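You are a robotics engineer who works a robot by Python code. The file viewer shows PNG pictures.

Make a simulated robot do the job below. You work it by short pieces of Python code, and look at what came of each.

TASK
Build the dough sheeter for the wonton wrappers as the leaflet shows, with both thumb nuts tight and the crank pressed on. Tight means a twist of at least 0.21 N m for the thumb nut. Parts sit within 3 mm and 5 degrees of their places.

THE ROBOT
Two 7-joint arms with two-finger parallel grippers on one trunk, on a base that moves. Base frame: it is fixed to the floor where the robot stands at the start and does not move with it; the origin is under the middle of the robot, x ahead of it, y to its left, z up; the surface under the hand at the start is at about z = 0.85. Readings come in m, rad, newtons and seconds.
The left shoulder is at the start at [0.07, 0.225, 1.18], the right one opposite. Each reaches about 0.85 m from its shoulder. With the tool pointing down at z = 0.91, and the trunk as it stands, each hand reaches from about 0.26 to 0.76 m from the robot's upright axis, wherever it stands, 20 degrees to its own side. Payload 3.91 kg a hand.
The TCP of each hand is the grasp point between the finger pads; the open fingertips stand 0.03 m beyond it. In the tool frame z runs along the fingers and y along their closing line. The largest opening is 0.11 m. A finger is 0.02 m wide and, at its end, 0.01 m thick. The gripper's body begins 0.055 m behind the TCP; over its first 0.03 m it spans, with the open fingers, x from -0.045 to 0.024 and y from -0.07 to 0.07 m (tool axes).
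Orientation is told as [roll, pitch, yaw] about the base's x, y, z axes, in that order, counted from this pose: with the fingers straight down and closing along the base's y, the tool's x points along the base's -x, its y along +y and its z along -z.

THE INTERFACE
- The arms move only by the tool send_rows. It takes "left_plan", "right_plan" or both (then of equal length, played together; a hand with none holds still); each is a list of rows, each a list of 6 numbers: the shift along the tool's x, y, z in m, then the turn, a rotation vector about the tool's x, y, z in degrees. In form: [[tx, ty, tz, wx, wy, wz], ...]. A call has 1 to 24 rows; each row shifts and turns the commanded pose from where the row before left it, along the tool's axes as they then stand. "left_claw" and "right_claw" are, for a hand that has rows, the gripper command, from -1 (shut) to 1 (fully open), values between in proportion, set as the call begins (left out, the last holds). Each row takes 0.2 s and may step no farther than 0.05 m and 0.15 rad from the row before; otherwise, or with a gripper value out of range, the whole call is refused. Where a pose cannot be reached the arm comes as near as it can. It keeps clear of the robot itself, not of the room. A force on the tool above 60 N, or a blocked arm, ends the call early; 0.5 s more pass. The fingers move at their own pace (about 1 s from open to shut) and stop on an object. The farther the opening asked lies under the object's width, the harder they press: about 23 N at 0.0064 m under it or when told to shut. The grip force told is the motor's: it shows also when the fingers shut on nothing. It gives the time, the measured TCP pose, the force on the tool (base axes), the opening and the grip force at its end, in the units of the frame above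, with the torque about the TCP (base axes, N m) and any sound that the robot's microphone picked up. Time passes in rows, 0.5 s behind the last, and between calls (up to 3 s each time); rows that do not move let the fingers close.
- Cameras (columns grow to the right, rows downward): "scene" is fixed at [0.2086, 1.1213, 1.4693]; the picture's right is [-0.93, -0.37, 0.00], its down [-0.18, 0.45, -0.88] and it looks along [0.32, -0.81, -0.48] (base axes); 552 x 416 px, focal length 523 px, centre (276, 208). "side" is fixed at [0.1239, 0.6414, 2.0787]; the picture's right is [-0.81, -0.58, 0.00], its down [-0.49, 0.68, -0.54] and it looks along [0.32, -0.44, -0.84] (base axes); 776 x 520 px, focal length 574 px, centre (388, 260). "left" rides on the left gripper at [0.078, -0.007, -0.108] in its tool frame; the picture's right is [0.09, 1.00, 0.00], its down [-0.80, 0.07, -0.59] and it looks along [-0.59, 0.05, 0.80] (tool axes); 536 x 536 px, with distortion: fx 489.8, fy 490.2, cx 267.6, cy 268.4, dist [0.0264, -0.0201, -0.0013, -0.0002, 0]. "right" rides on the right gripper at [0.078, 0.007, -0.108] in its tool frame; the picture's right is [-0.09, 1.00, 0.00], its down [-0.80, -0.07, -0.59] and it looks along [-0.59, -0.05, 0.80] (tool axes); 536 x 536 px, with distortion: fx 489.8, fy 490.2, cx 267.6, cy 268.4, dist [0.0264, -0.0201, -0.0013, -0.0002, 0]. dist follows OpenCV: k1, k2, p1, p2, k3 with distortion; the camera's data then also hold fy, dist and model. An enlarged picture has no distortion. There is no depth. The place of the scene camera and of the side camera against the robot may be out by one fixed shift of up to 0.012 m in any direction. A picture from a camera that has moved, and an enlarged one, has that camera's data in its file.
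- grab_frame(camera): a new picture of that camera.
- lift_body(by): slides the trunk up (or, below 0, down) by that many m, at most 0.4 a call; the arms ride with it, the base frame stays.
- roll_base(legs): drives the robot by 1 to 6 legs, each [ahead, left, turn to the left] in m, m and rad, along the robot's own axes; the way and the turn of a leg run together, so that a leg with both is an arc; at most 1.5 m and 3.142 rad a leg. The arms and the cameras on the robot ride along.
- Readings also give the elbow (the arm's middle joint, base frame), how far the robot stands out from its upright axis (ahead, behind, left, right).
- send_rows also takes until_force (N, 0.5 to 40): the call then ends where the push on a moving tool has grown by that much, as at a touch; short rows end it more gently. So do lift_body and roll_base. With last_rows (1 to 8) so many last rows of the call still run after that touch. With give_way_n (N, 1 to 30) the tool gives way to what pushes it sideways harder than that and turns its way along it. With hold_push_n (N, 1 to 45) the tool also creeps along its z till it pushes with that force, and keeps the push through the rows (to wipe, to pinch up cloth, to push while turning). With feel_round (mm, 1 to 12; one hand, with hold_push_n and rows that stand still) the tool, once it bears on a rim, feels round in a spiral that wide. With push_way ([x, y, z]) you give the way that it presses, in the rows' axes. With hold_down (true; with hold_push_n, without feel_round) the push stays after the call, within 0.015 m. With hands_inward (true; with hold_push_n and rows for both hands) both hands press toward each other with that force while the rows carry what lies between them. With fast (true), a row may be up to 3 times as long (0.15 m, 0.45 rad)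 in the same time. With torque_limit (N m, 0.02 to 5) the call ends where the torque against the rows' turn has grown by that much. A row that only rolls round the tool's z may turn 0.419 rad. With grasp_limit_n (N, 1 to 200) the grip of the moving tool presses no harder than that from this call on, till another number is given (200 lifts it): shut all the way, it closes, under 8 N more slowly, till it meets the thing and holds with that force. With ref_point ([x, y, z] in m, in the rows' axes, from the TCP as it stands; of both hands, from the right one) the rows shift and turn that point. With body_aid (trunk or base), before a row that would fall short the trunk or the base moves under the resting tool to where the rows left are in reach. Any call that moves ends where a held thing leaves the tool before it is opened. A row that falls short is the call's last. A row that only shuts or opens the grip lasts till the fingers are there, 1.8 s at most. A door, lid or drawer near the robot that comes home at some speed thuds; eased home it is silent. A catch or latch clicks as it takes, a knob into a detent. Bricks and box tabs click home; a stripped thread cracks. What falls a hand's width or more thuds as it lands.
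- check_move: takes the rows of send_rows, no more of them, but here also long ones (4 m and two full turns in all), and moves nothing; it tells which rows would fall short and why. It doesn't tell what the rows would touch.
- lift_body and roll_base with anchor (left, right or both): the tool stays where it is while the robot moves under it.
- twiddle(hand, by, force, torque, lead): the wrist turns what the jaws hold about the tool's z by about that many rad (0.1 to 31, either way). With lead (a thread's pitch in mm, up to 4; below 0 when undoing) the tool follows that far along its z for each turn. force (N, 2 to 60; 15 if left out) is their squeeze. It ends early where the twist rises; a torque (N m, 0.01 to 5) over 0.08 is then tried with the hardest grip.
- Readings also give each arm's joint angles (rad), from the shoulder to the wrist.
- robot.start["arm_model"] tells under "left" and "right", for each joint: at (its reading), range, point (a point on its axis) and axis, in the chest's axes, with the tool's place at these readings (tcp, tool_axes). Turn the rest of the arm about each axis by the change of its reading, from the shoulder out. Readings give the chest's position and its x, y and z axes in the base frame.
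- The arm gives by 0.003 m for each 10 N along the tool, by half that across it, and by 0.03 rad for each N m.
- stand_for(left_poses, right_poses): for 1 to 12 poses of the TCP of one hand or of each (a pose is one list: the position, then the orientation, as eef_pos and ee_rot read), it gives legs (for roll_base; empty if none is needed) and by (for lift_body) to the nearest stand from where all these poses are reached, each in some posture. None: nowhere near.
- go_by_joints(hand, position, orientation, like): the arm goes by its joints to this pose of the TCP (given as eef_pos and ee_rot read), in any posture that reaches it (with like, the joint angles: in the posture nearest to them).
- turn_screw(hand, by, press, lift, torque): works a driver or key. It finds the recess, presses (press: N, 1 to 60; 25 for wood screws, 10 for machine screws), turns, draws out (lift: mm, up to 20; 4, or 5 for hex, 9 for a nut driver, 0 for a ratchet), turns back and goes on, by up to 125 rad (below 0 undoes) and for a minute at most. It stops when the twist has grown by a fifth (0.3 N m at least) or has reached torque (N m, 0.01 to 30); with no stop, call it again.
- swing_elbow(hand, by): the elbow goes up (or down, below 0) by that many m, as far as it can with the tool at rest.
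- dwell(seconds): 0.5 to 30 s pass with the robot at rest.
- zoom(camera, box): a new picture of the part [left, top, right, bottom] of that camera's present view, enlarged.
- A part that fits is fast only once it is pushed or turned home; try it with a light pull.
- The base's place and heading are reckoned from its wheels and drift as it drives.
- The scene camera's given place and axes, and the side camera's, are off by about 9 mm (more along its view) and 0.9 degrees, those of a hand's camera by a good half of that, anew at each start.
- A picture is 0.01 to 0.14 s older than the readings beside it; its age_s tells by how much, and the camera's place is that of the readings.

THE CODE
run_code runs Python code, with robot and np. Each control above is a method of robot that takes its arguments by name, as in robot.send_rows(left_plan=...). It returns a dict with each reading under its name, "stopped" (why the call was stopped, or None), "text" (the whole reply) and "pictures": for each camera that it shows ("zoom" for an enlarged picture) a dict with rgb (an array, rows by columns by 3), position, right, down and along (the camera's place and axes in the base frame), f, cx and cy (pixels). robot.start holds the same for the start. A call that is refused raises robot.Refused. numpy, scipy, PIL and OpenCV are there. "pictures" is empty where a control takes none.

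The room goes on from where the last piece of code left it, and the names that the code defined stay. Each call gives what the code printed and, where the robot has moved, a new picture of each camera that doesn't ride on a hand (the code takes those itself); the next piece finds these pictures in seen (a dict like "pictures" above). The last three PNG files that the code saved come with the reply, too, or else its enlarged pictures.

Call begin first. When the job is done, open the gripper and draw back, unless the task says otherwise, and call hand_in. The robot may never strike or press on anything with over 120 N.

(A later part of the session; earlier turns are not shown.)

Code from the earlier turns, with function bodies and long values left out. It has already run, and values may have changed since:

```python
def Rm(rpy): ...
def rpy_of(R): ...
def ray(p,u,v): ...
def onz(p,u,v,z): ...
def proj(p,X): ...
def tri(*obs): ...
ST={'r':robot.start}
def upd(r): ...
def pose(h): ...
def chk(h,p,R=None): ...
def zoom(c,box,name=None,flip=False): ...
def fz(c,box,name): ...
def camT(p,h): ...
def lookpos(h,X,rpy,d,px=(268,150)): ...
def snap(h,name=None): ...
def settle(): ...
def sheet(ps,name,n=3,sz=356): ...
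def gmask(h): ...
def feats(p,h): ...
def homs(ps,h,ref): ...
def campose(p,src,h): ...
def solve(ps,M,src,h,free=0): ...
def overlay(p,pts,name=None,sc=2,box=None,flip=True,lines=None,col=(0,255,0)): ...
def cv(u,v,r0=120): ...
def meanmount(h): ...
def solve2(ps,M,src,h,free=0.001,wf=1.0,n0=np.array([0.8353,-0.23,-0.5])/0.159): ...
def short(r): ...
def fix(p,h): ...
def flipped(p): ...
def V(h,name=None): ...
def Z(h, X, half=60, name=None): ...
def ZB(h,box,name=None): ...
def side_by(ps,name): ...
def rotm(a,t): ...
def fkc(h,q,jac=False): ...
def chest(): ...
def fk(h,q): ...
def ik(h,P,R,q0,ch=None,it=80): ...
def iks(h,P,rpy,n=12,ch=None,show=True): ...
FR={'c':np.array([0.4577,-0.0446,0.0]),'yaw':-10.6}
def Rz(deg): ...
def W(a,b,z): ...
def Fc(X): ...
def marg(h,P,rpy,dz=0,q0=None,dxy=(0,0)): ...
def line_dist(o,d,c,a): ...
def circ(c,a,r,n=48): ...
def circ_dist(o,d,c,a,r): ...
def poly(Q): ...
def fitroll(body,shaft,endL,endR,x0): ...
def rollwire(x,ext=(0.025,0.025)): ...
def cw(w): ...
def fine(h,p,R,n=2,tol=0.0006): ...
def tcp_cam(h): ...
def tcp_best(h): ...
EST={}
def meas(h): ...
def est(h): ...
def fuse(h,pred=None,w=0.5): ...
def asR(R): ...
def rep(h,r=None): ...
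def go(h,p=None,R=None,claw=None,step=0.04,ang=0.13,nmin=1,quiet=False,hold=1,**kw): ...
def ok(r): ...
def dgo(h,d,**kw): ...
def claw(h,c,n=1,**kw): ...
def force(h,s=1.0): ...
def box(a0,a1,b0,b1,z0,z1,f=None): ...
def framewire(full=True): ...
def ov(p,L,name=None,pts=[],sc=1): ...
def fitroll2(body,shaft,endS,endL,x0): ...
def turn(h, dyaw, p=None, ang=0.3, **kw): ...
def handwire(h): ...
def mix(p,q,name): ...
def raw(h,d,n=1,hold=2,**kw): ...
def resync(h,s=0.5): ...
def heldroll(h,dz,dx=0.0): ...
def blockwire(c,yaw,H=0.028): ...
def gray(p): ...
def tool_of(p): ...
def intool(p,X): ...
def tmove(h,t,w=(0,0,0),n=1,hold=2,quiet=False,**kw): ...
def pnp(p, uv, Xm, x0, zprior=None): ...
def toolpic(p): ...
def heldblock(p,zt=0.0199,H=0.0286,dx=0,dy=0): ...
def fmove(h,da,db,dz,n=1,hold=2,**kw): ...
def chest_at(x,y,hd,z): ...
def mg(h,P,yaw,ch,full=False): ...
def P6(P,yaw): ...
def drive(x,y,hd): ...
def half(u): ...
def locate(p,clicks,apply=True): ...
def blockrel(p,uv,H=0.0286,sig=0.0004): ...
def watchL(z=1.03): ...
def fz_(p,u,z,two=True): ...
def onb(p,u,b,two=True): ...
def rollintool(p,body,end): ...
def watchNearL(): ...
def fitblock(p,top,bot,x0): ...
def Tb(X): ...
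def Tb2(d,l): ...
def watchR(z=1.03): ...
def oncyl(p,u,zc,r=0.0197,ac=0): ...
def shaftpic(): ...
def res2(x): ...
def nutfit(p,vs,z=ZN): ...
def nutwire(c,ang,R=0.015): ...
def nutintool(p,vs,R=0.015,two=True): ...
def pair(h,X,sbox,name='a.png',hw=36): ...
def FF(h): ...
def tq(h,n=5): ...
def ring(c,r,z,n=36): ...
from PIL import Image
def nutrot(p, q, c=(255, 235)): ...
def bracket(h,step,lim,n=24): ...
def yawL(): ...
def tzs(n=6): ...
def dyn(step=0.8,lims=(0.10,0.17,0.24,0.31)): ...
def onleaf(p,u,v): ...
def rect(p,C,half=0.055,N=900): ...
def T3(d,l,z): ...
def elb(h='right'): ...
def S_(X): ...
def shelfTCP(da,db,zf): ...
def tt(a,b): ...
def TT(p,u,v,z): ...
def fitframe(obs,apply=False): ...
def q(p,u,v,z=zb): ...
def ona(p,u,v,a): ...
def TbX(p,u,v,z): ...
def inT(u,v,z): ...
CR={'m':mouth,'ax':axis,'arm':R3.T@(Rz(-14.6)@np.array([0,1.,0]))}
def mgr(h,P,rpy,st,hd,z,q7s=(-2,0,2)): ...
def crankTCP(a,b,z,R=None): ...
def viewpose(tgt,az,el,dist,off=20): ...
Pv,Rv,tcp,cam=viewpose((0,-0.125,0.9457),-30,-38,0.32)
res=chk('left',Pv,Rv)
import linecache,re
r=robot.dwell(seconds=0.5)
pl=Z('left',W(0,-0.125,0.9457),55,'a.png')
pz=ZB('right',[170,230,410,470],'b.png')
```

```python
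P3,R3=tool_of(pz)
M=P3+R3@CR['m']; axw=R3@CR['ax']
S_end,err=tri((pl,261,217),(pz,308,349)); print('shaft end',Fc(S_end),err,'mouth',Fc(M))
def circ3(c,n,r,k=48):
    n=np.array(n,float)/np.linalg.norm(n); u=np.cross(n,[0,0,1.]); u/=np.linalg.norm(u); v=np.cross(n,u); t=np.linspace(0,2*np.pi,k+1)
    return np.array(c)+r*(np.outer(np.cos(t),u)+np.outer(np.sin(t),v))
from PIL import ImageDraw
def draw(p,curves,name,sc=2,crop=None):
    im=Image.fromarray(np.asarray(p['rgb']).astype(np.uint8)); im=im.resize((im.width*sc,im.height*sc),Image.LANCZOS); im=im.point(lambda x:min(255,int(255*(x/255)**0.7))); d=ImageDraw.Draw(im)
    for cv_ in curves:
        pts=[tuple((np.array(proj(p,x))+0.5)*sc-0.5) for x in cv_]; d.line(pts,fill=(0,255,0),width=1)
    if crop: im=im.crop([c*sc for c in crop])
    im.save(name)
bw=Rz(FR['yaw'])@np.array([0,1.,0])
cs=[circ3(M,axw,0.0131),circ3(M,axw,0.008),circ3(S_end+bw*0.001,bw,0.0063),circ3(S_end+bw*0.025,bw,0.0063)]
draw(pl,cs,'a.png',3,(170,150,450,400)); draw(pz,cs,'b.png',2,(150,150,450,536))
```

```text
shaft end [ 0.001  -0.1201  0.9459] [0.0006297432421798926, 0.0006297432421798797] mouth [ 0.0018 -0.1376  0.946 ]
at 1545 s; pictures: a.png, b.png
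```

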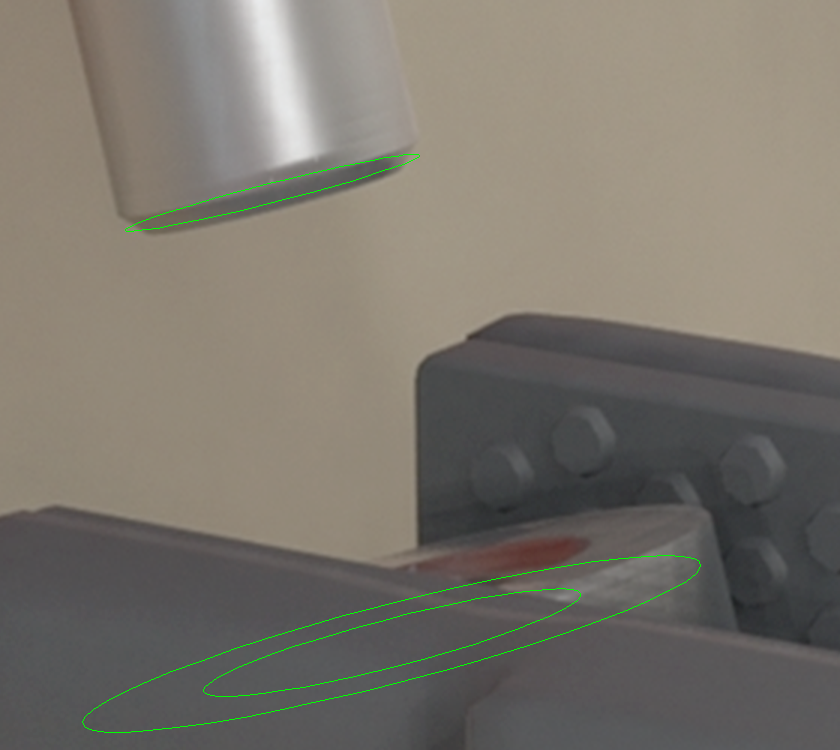

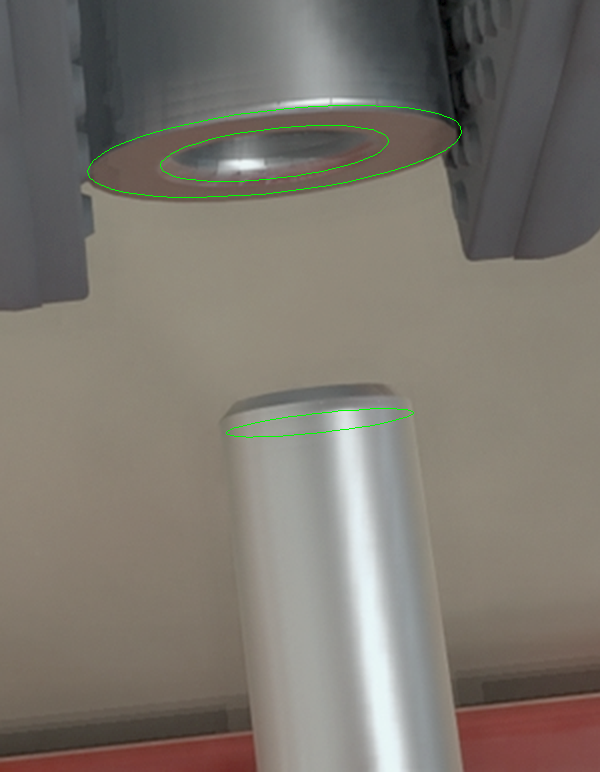

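```python
e=[Fc(onz(pz,u,v,0.9459)) for u,v in [(261,362),(278,534),(356,352),(380,534)]]; m0=(e[0]+e[2])/2; m1=(e[1]+e[3])/2; print(np.round(e,4),m0,m1,'shaft yaw',np.degrees(np.arctan2(m1[0]-m0[0],m1[1]-m0[1])))
print('hub axis',Rz(FR['yaw']).T@axw)
fmove('right',-0.0007,0.012,-0.0016,n=5,until_force=3)
pl=Z('left',W(0,-0.12,0.9457),45,'a.png'); pz=ZB('right',[200,260,400,460],'b.png')
```

```text
[[ 0.0075 -0.1196  0.9459]
 [ 0.0077 -0.0982  0.9459]
 [-0.0054 -0.1197  0.9459]
 [-0.0052 -0.097   0.9459]] [ 0.0011 -0.1197  0.9459] [ 0.0013 -0.0976  0.9459] shaft yaw 0.49844536399177447
hub axis [ 0.0025  1.     -0.0016]
right pos [ 0.4337 -0.1869  0.9646] rpy [   0.    16.1 -100.8] F [0.46, -0.23, -1.16] T [0.03, 0.03, -0.02] w 0.0254 gf 22.8 stop None t 1546.1
at 1546 s; pictures: scene, side, a.png, b.png
```

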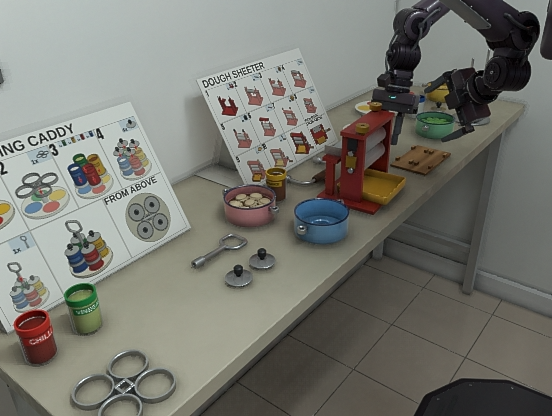

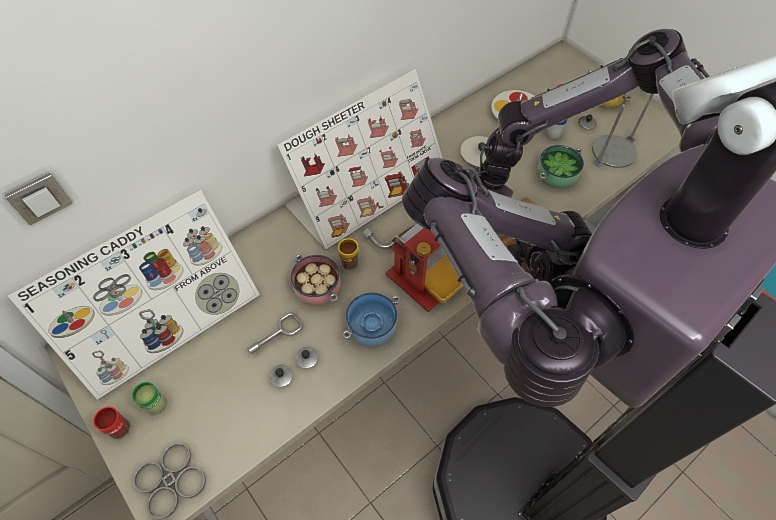

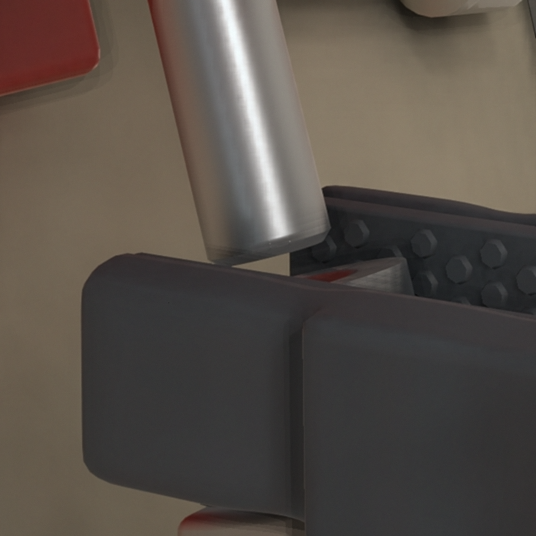

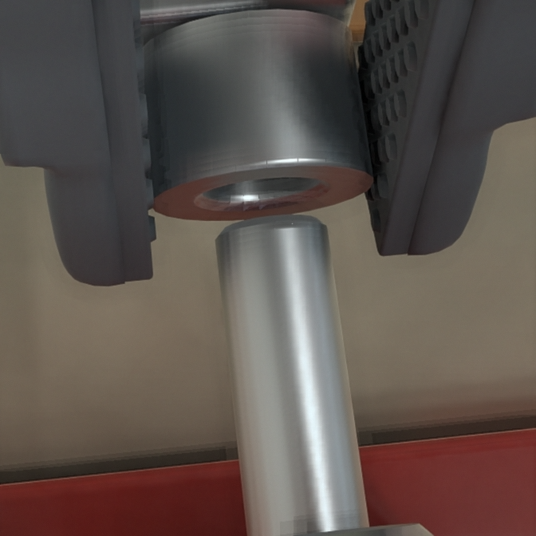

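```python
fmove('right',-0.0006,0,0)
bstart=Fc(pose('right')[0])[1]
r=fmove('right',0,0.012,0,n=16,until_force=5); print(FF('right'),Fc(pose('right')[0])[1]-bstart)
pl=Z('left',W(0,-0.11,0.9457),55,'a.png'); pz=ZB('right',[200,260,400,460],'b.png')
```

```text
right pos [ 0.4332 -0.1866  0.9648] rpy [   0.    16.1 -100.8] F [-0.18, 0.02, -1.2] T [0.02, 0.02, 0.02] w 0.0254 gf 22.6 stop None t 1546.8
right pos [ 0.4357 -0.1749  0.9649] rpy [   0.    16.1 -100.7] F [-1.07, -0.68, -0.77] T [0.02, 0.08, 0.0] w 0.0254 gf 23.1 stop None t 1550.6
[-0.92 -0.87 -0.77] 0.010052669352850666
at 1551 s; pictures: scene, side, a.png, b.png
```

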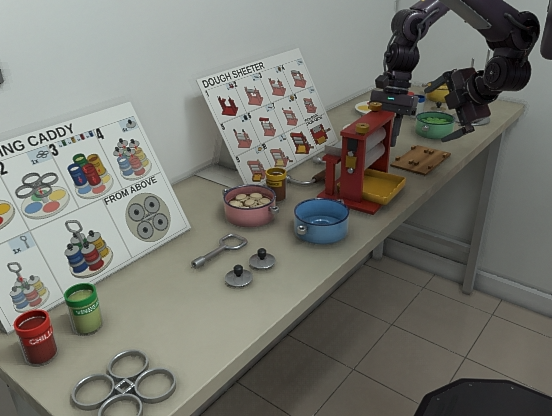

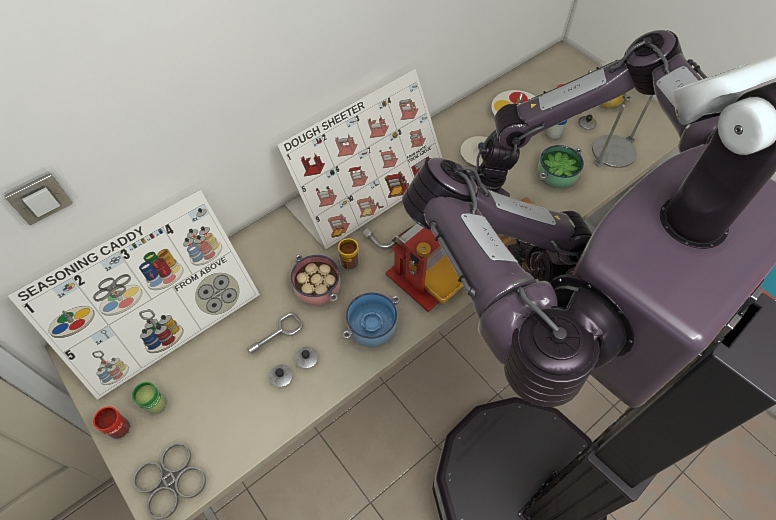

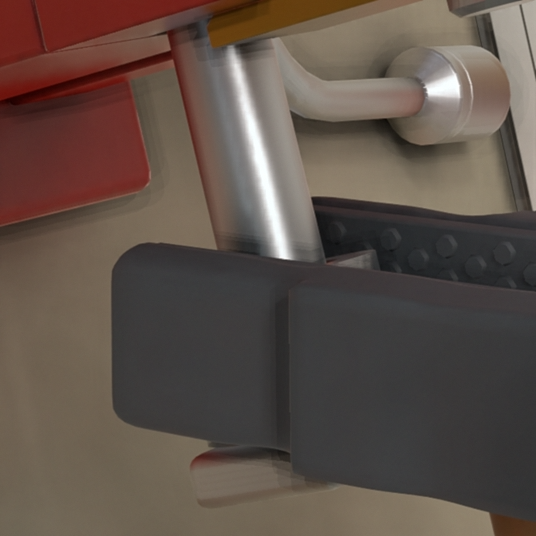

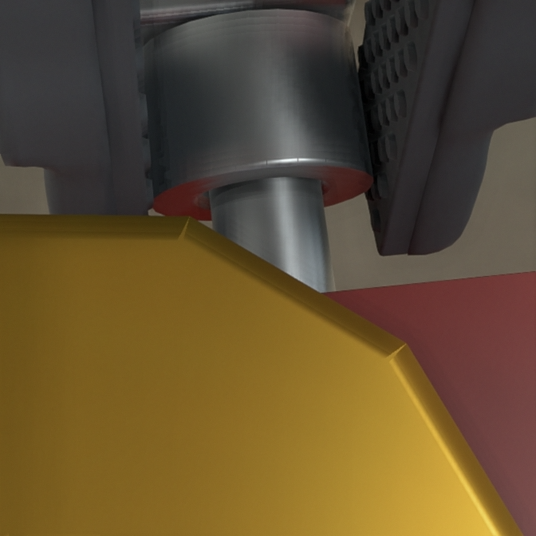

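```python
pr0=Z('left',W(0,-0.085,0.9457),62,'a.png')
b1=Fc(pose('right')[0])[1]
r=fmove('right',0,0.010,0,n=16,until_force=5); print(FF('right'),Fc(pose('right')[0])[1]-b1,[l for l in ST['r']['text'].split('\n') if 'sound' in l or 'click' in l])
pr1=Z('left',W(0,-0.085,0.9457),62,'b.png'); pz=ZB('right',[200,260,400,460],'c.png')
```

```text
right pos [ 0.4382 -0.165   0.965 ] rpy [   0.    16.1 -100.7] F [0.15, 0.03, -1.42] T [0.03, 0.03, -0.01] w 0.0254 gf 23.2 stop None t 1554.4
[ 0.14  0.06 -1.42] 0.011306333321494527 []
at 1554 s; pictures: scene, side, a.png, b.png, c.png
```

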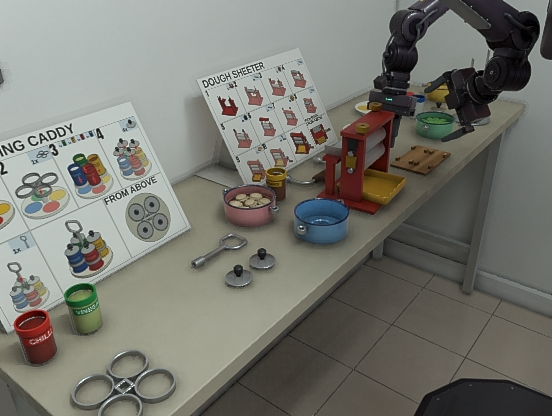

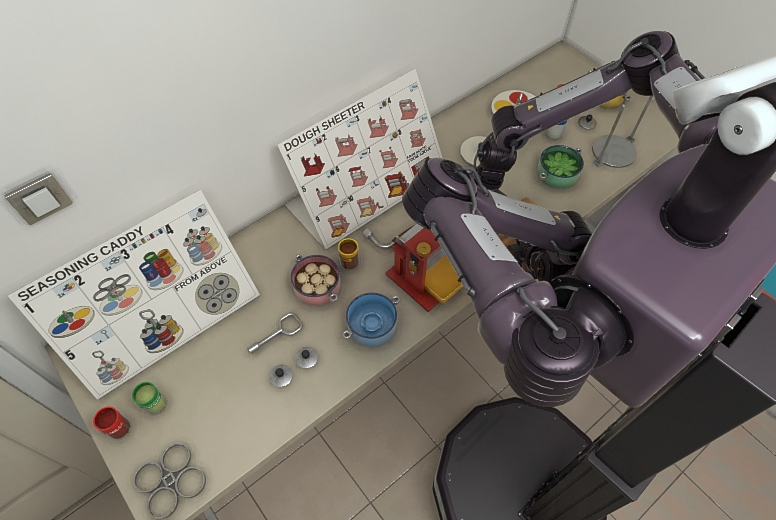

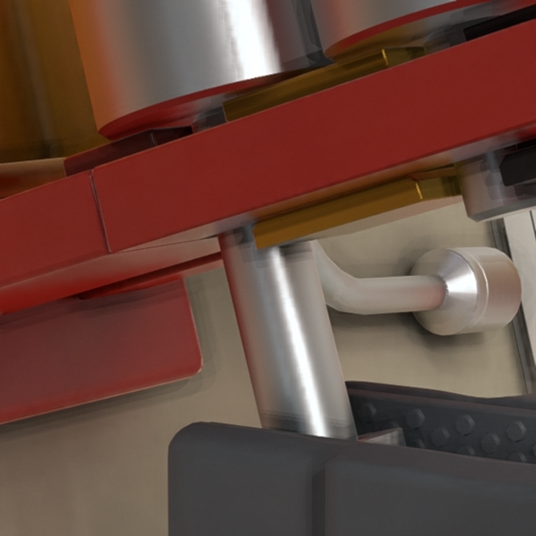

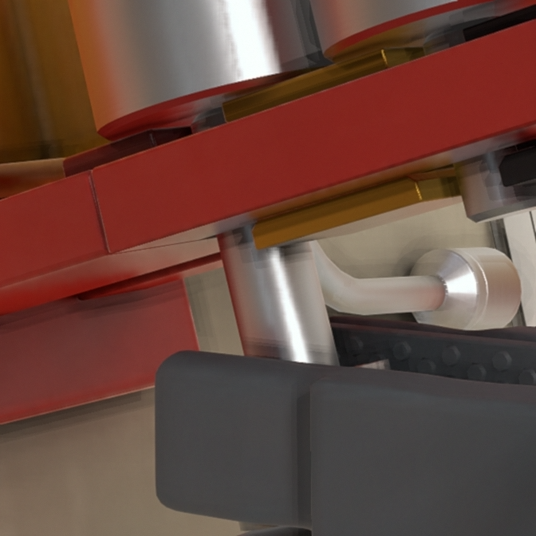

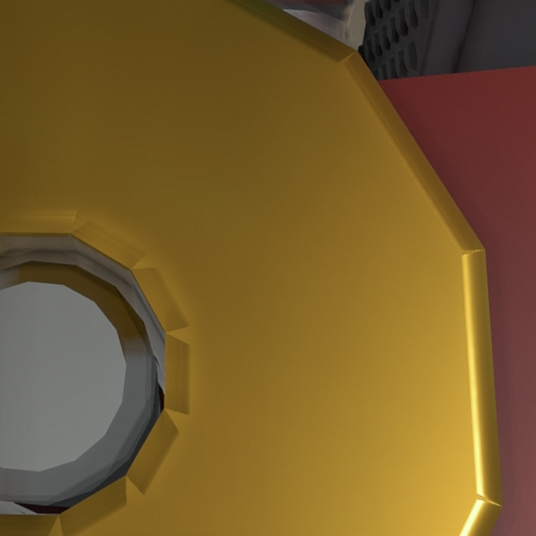

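```python
print('mouth rim before',ona(pr0,402,428,0.0085),'after',ona(pr1,391,361,0.0085))
print('upright front face: outer edge',ona(pr1,108,251,-0.026),ona(pr1,530,140,-0.026),'inner edge',ona(pr1,90,171,-0.026),ona(pr1,530,22,-0.026))
print('roller end',ona(pr1,99,135,0.001-0.0197*0.57))
pv=V('left','c.png'); pk=Z('left',W(0,-0.125,0.9457),70,'a.png')
```

```text
mouth rim before [ 0.0085 -0.1116  0.9564] after [ 0.0085 -0.1022  0.9576]
upright front face: outer edge [-0.026  -0.0788  0.9401] [-0.026  -0.0809  1.0081] inner edge [-0.026  -0.0676  0.9401] [-0.026  -0.0675  1.0122]
roller end [-0.0102 -0.0607  0.9296]
at 1554 s; pictures: c.png, a.png
```

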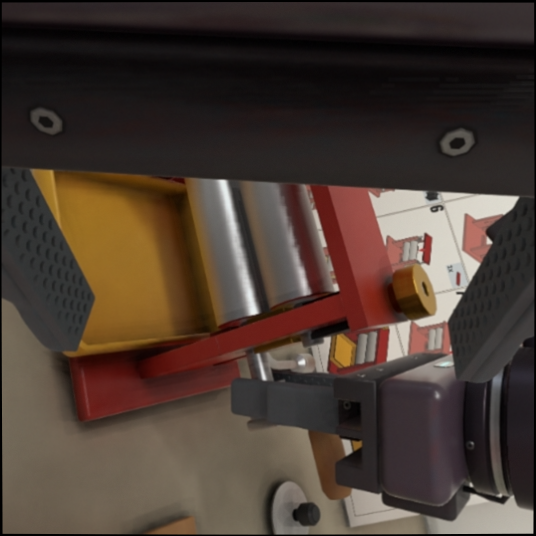

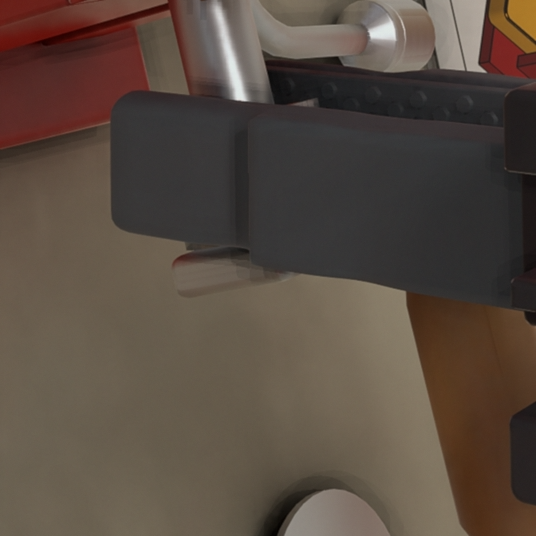

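```python
def snd(): return [l for l in ST['r']['text'].split('\n') if not re.match(r'(left_|right_|time|trunk|robot x|stands|chest)',l)]
s0=zoom('scene',[325,130,385,215],'c.png')
r=fmove('right',0,0.007,0,n=14,until_force=7); print(FF('right'),snd())
pr2=Z('left',W(0,-0.085,0.9457),62,'b.png'); s1=zoom('scene',[325,130,385,215],'a.png')
```

```text
right pos [ 0.4381 -0.1649  0.9649] rpy [  -0.    15.9 -100.6] F [-1.5, -2.4, 0.0] T [-0.09, 0.09, 0.04] w 0.0254 gf 23.0 stop stopped in row 8 (right hand): the force on the tool changed by as much as was asked; the commanded pose now lies on the row's line, as far along as the tool got t 1556.6
   !! heard: snap
   !! stopped in row 8 (right hand): the force on the tool changed by as much as was asked; the commanded pose now lies on the row's line, as far along as the tool got
[-1.02 -2.64  0.  ] ["right joints allow a turn about the tool's z of: [5.76, -0.873]", 'heard: snap', "stopped in row 8 (right hand): the force on the tool changed by as much as was asked; the commanded pose now lies on the row's line, as far along as the tool got"]
at 1557 s; pictures: scene, side, c.png, b.png, a.png
```

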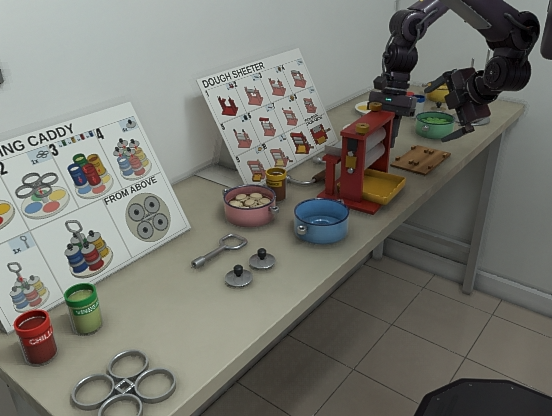

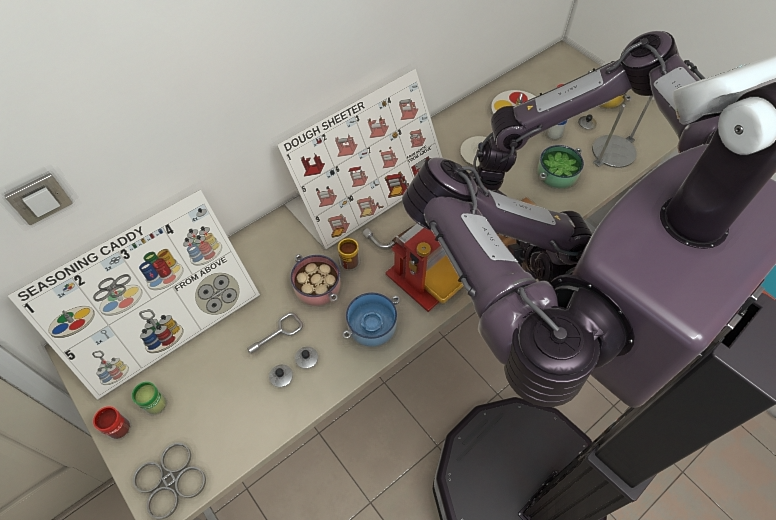

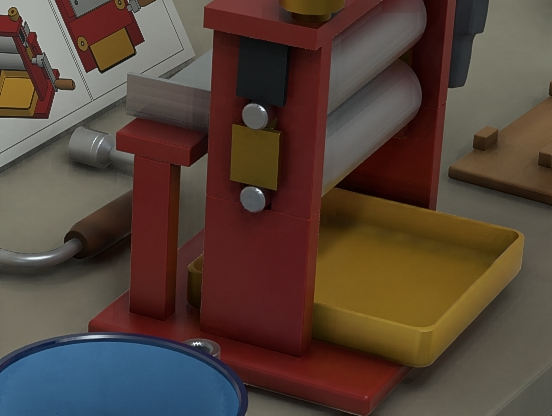

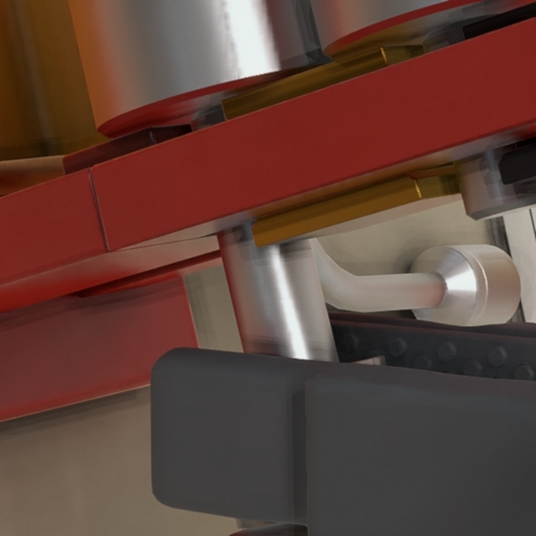

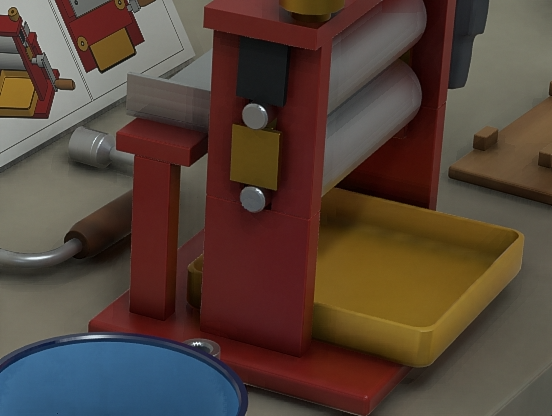

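```python
r=fmove('right',0,-0.004,0,n=10,until_force=7); print(FF('right'),snd())
pr3=Z('left',W(0,-0.085,0.9457),62,'b.png')
```

```text
right pos [ 0.4378 -0.1656  0.9652] rpy [  -0.    16.3 -100.7] F [0.64, 4.71, -1.83] T [0.01, 0.05, 0.01] w 0.0254 gf 23.2 stop None t 1559.1
[-0.25  4.75 -1.83] ["right joints allow a turn about the tool's z of: [5.76, -0.873]"]
at 1559 s; pictures: scene, side, b.png
```

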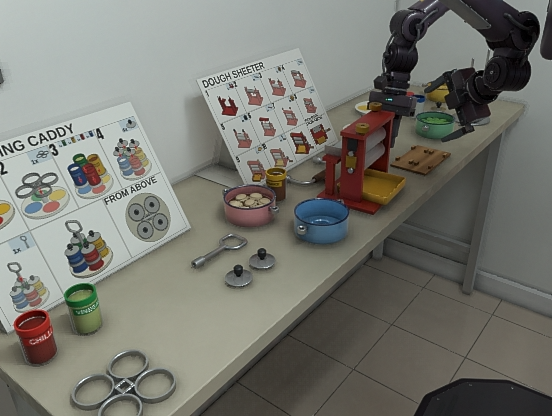

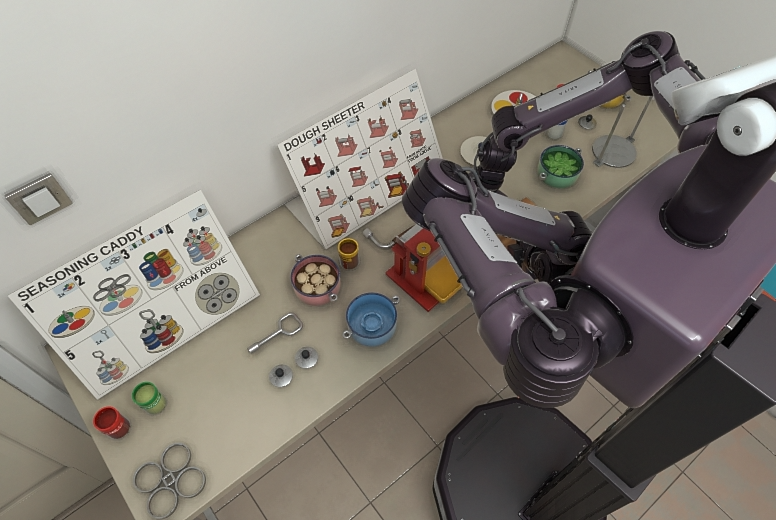

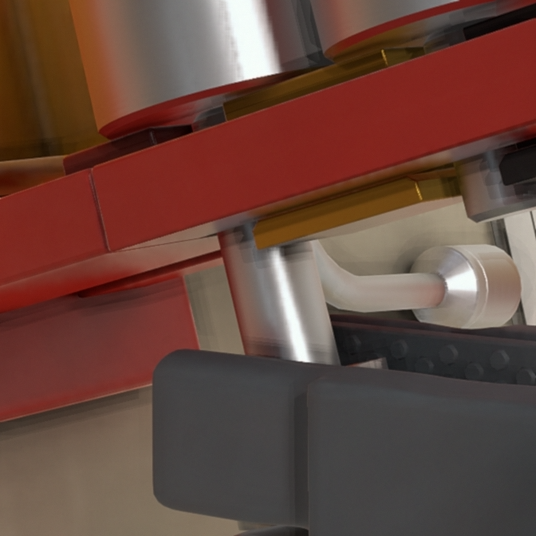

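```python
fmove('right',0,0.0024,0,n=3); print(FF('right'))
def TF(n=4):
    T=[];F=[]
    for i in range(n):
        r=robot.dwell(seconds=0.5); upd(r); T.append(r['right_wrist_torque']); F.append(r['right_mean force'])
    T=np.mean(T,0); F=np.mean(F,0); P,R=pose('right'); Tm=T+np.cross(-(R@CR['m']),F); Q=Rz(FR['yaw']).T
    print('F',(Q@F).round(1),'T about hub',(Q@Tm).round(3))
TF()
pa=Z('left',W(0.03,-0.14,0.9457),100,'a.png')
w=(CR['ax']*1.0).tolist()
r=robot.send_rows(right_plan=[[0,0,0]+w]*8,ref_point=CR['m'].tolist(),torque_limit=0.15); upd(r); EST.clear(); print(snd()); rep('right'); TF()
pb=Z('left',W(0.03,-0.14,0.9457),100,'b.png')
```

```text
right pos [ 0.4377 -0.1657  0.9651] rpy [   0.    16.3 -100.7] F [0.5, 1.96, -0.59] T [0.12, -0.01, 0.05] w 0.0254 gf 23.0 stop None t 1560.2
[ 0.12  2.02 -0.59]
F [ 0.6  1.8 -0.4] T about hub [0.047 0.055 0.049]
["right joints allow a turn about the tool's z of: [5.76, -0.873]"]
right pos [ 0.4414 -0.1667  0.9649] rpy [  -8.2   16.2 -103. ] F [1.3, 2.1, -0.3] T [0.17, -0.01, -0.03] w 0.0254 gf 22.6 stop None t 1564.1
F [ 0.6  2.1 -0.1] T about hub [0.08  0.033 0.008]
at 1566 s; pictures: scene, side, a.png, b.png
```

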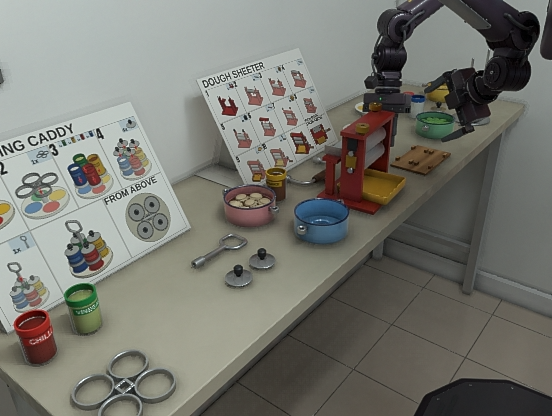

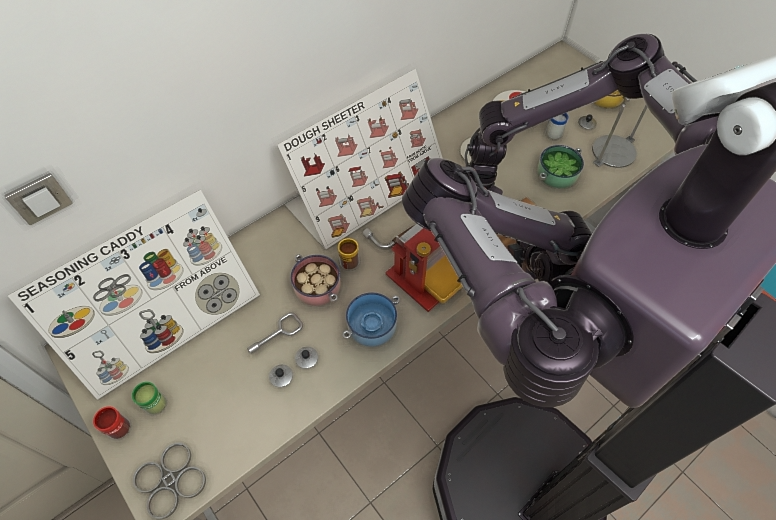

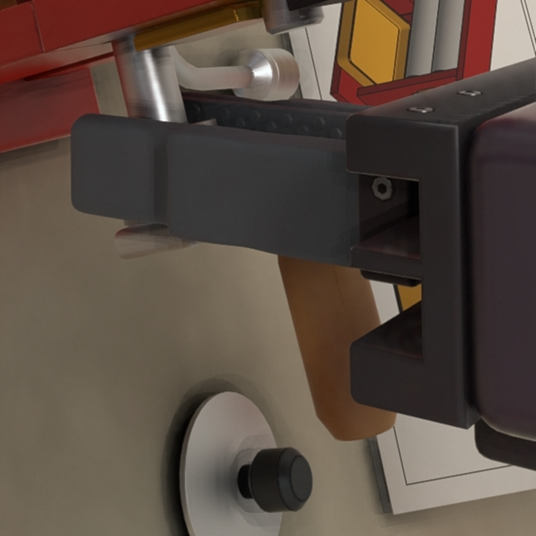

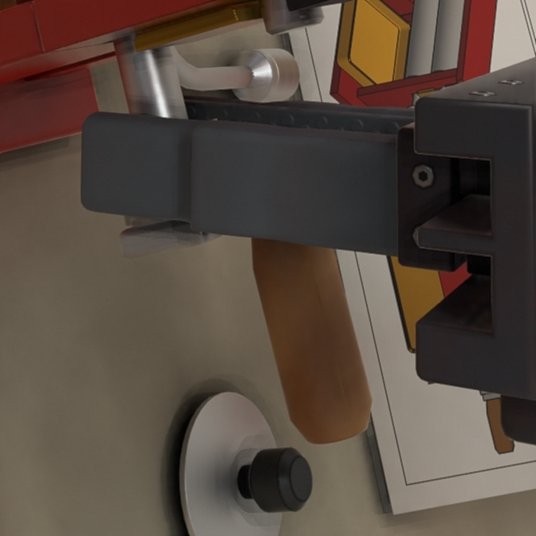

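```python
rows=[[0,0,0]+(CR['ax']*2.0).tolist()]*16
res=robot.check_move(right_plan=rows,ref_point=CR['m'].tolist()) if True else None
print(res['text'])
if 'every row' in res['text']:
    r=robot.send_rows(right_plan=rows,ref_point=CR['m'].tolist(),torque_limit=0.25); upd(r); EST.clear(); print(snd()); rep('right'); TF(2); elb()
pb=Z('left',W(0.03,-0.14,0.9257),100,'b.png'); V('right','c.png')
```

```text
every row is in reach
["right joints allow a turn about the tool's z of: [5.585, -0.698]"]
right pos [ 0.4492 -0.1683  0.961 ] rpy [ -36.7   13.2 -110.5] F [-1.3, -2.3, 2.5] T [-0.03, 0.08, 0.01] w 0.0254 gf 23.5 stop None t 1569.6
F [ 0.5 -3.7 -1. ] T about hub [ 0.049  0.022 -0.045]
   elbow [ 0.352 -0.131  1.351] q [1.351, 0.075, -2.534, 0.616, -1.035, 1.208, -2.41]
at 1571 s; pictures: scene, side, b.png, c.png
```

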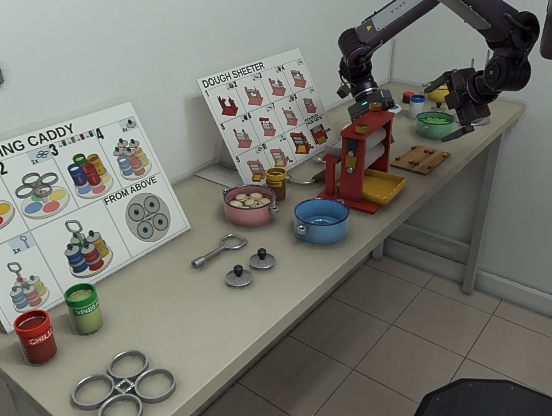

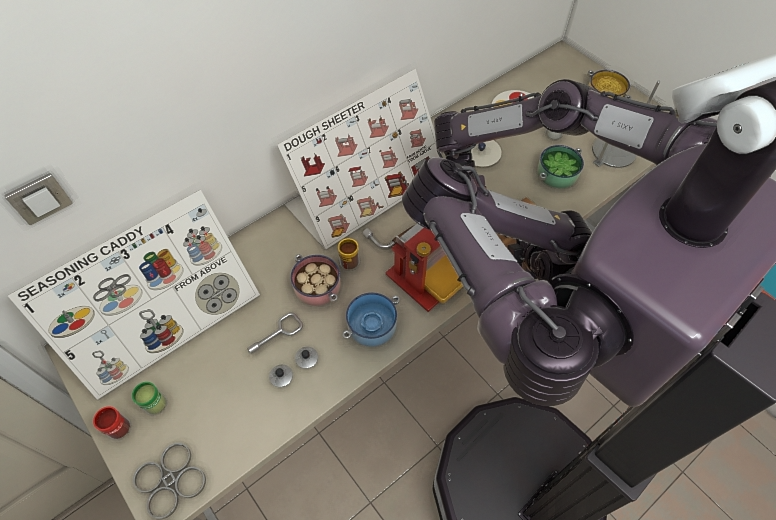

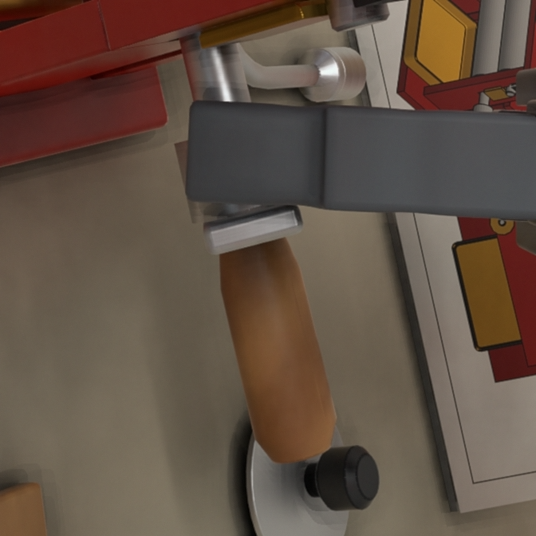

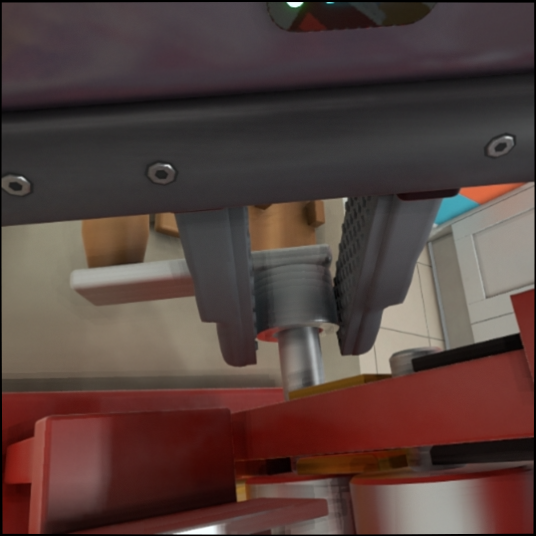

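```python
for g in (4,2,1):
    r=robot.send_rows(right_plan=[[0]*6]*8,right_claw=-1,grasp_limit_n=g); upd(r); print(g,r['right_grip_force'],r['right_grip_width'],r['right_mean force'],snd()[1:])
    pb=Z('left',W(0.0,-0.14,0.92),100,'a.png' if g==2 else 'b.png')
```

```text
4 6.0 0.0257 [-0.4, -2.69, -1.62] []
2 2.6 0.0258 [-0.44, -2.12, 0.02] []
1 1.8 0.0258 [-0.17, -1.7, 1.09] []
at 1576 s; pictures: scene, side, a.png, b.png
```

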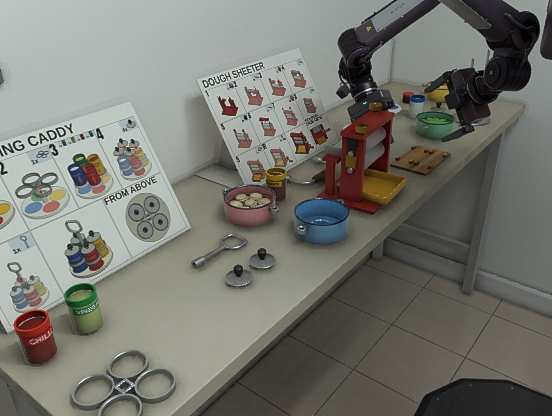

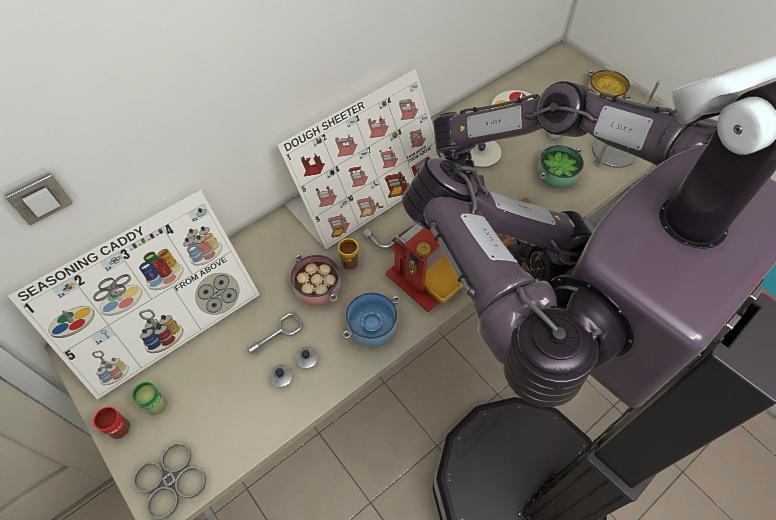

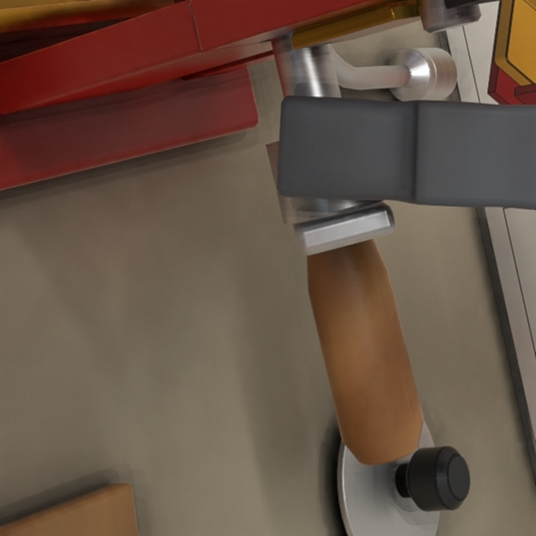

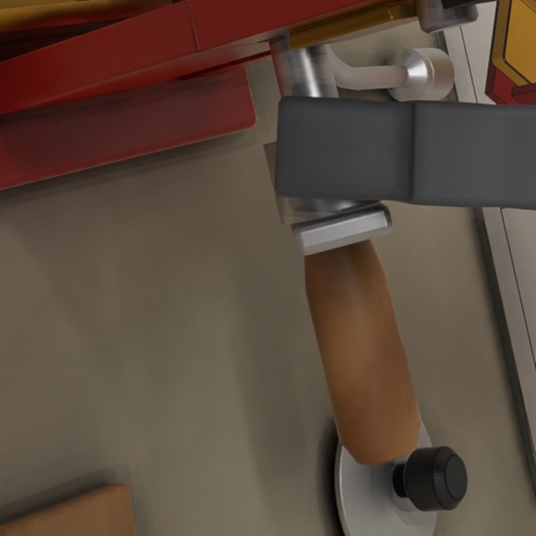

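```python
r=robot.send_rows(right_plan=[[0]*6]*5,right_claw=cw(0.036),grasp_limit_n=200); upd(r); print(r['right_grip_width'],r['right_mean force'],snd()[1:])
pa=Z('left',W(0.0,-0.14,0.92),100,'a.png')
r=robot.dwell(seconds=4); upd(r); print(r['right_mean force'],snd()[1:])
pb=Z('left',W(0.0,-0.14,0.92),100,'b.png'); V('right','c.png')
```

```text
0.0359 [0.19, -0.4, -0.03] []
[-0.03, 0.09, -0.05] []
at 1582 s; pictures: scene, side, a.png, b.png, c.png
```

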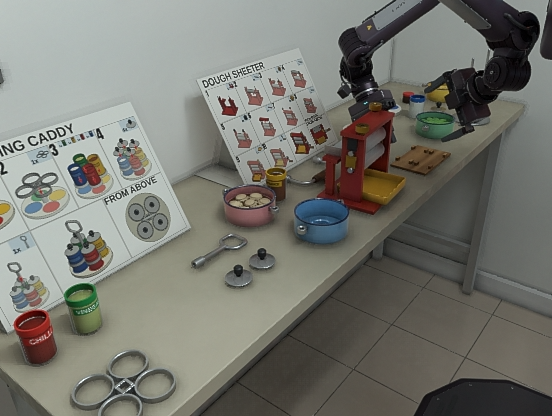

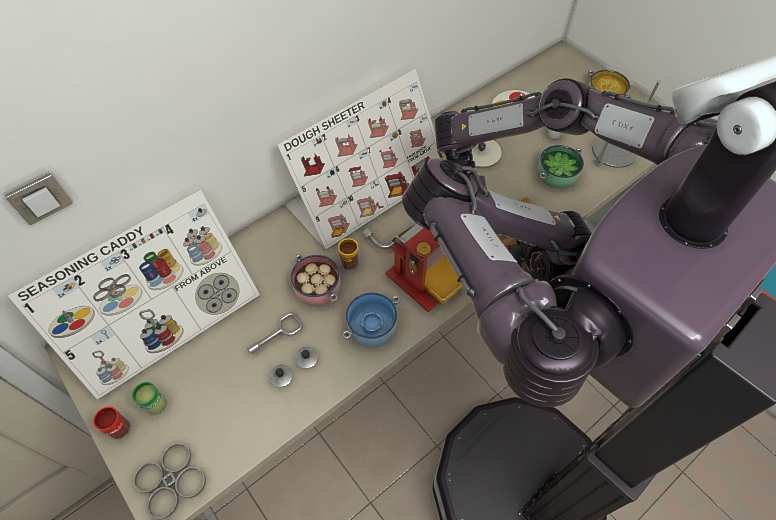

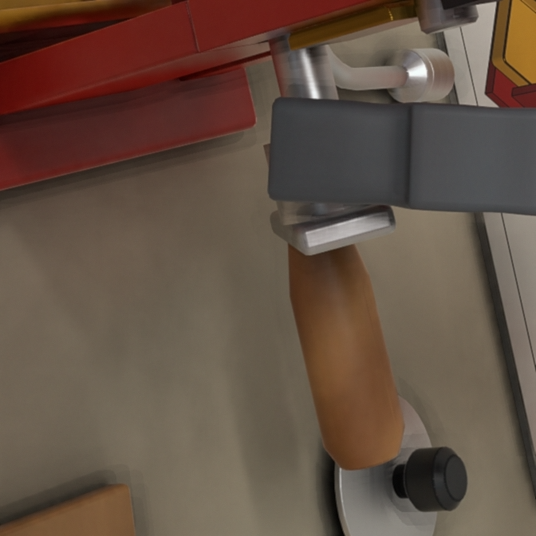

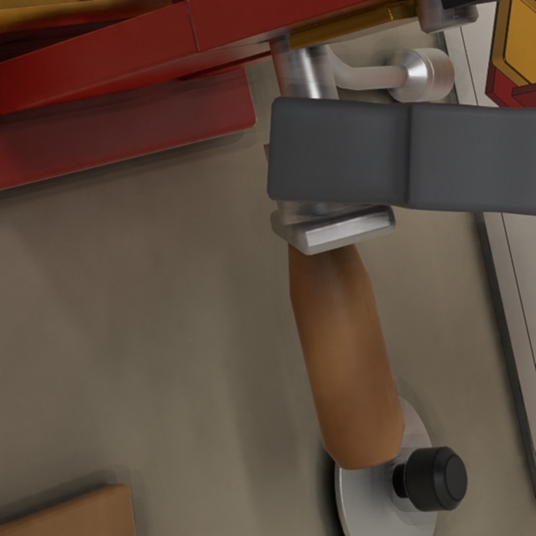

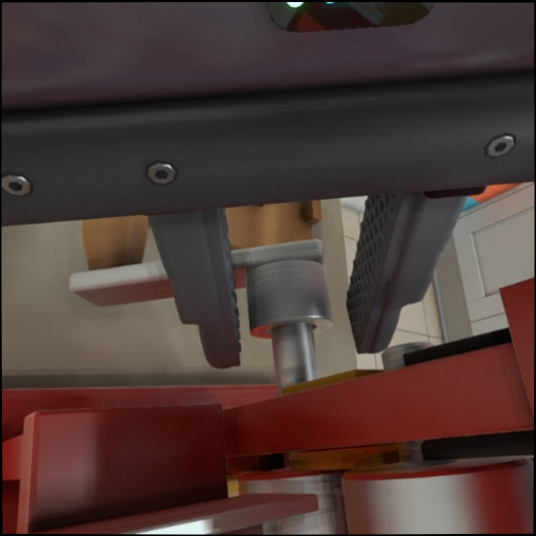

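```python
def ang_from(p,u,v,b=-0.184):
    X=onb(p,(u,v),b,two=False)
    o,d=ray(p,u,v); o=Fc(o); d=Rz(FR['yaw']).T@d
    # intersect the ray with the handle's circle (radius 0.057)
    f=lambda t:np.hypot(*(o+d*t-[0.001,0,0.946])[[0,2]])-0.057
    ts=np.linspace(0.2,0.6,4001); v_=np.array([f(t) for t in ts]); idx=np.where(v_[:-1]*v_[1:]<0)[0]
    return [((o+d*ts[i]).round(4),round(np.degrees(np.arctan2(0.946-(o+d*ts[i])[2],(o+d*ts[i])[0]-0.001)),1)) for i in idx]
print(ang_from(pb,363,425),ang_from(pb,330,290))
rows=[[0,0,0]+(-CR['ax']*2.0).tolist()]*20
r=robot.send_rows(right_plan=rows,ref_point=CR['m'].tolist(),until_force=4); upd(r); EST.clear(); print(snd()[1:]); rep('right')
pa=Z('left',W(0.0,-0.14,0.92),100,'a.png'); V('right','c.png')
```

```text
[(array([-0.0469, -0.1533,  0.977 ]), np.float64(-147.0)), (array([ 0.0432, -0.177 ,  0.9077]), np.float64(42.3))] [(array([-0.047 , -0.1296,  0.9768]), np.float64(-147.3)), (array([ 0.0428, -0.1428,  0.9074]), np.float64(42.7))]
[]
right pos [ 0.4344 -0.1646  0.9645] rpy [  4.4  16.3 -99.7] F [-0.3, -0.3, -0.4] T [-0.01, 0.02, 0.0] w 0.0359 gf 0.1 stop None t 1587.0
at 1587 s; pictures: scene, side, a.png, c.png
```

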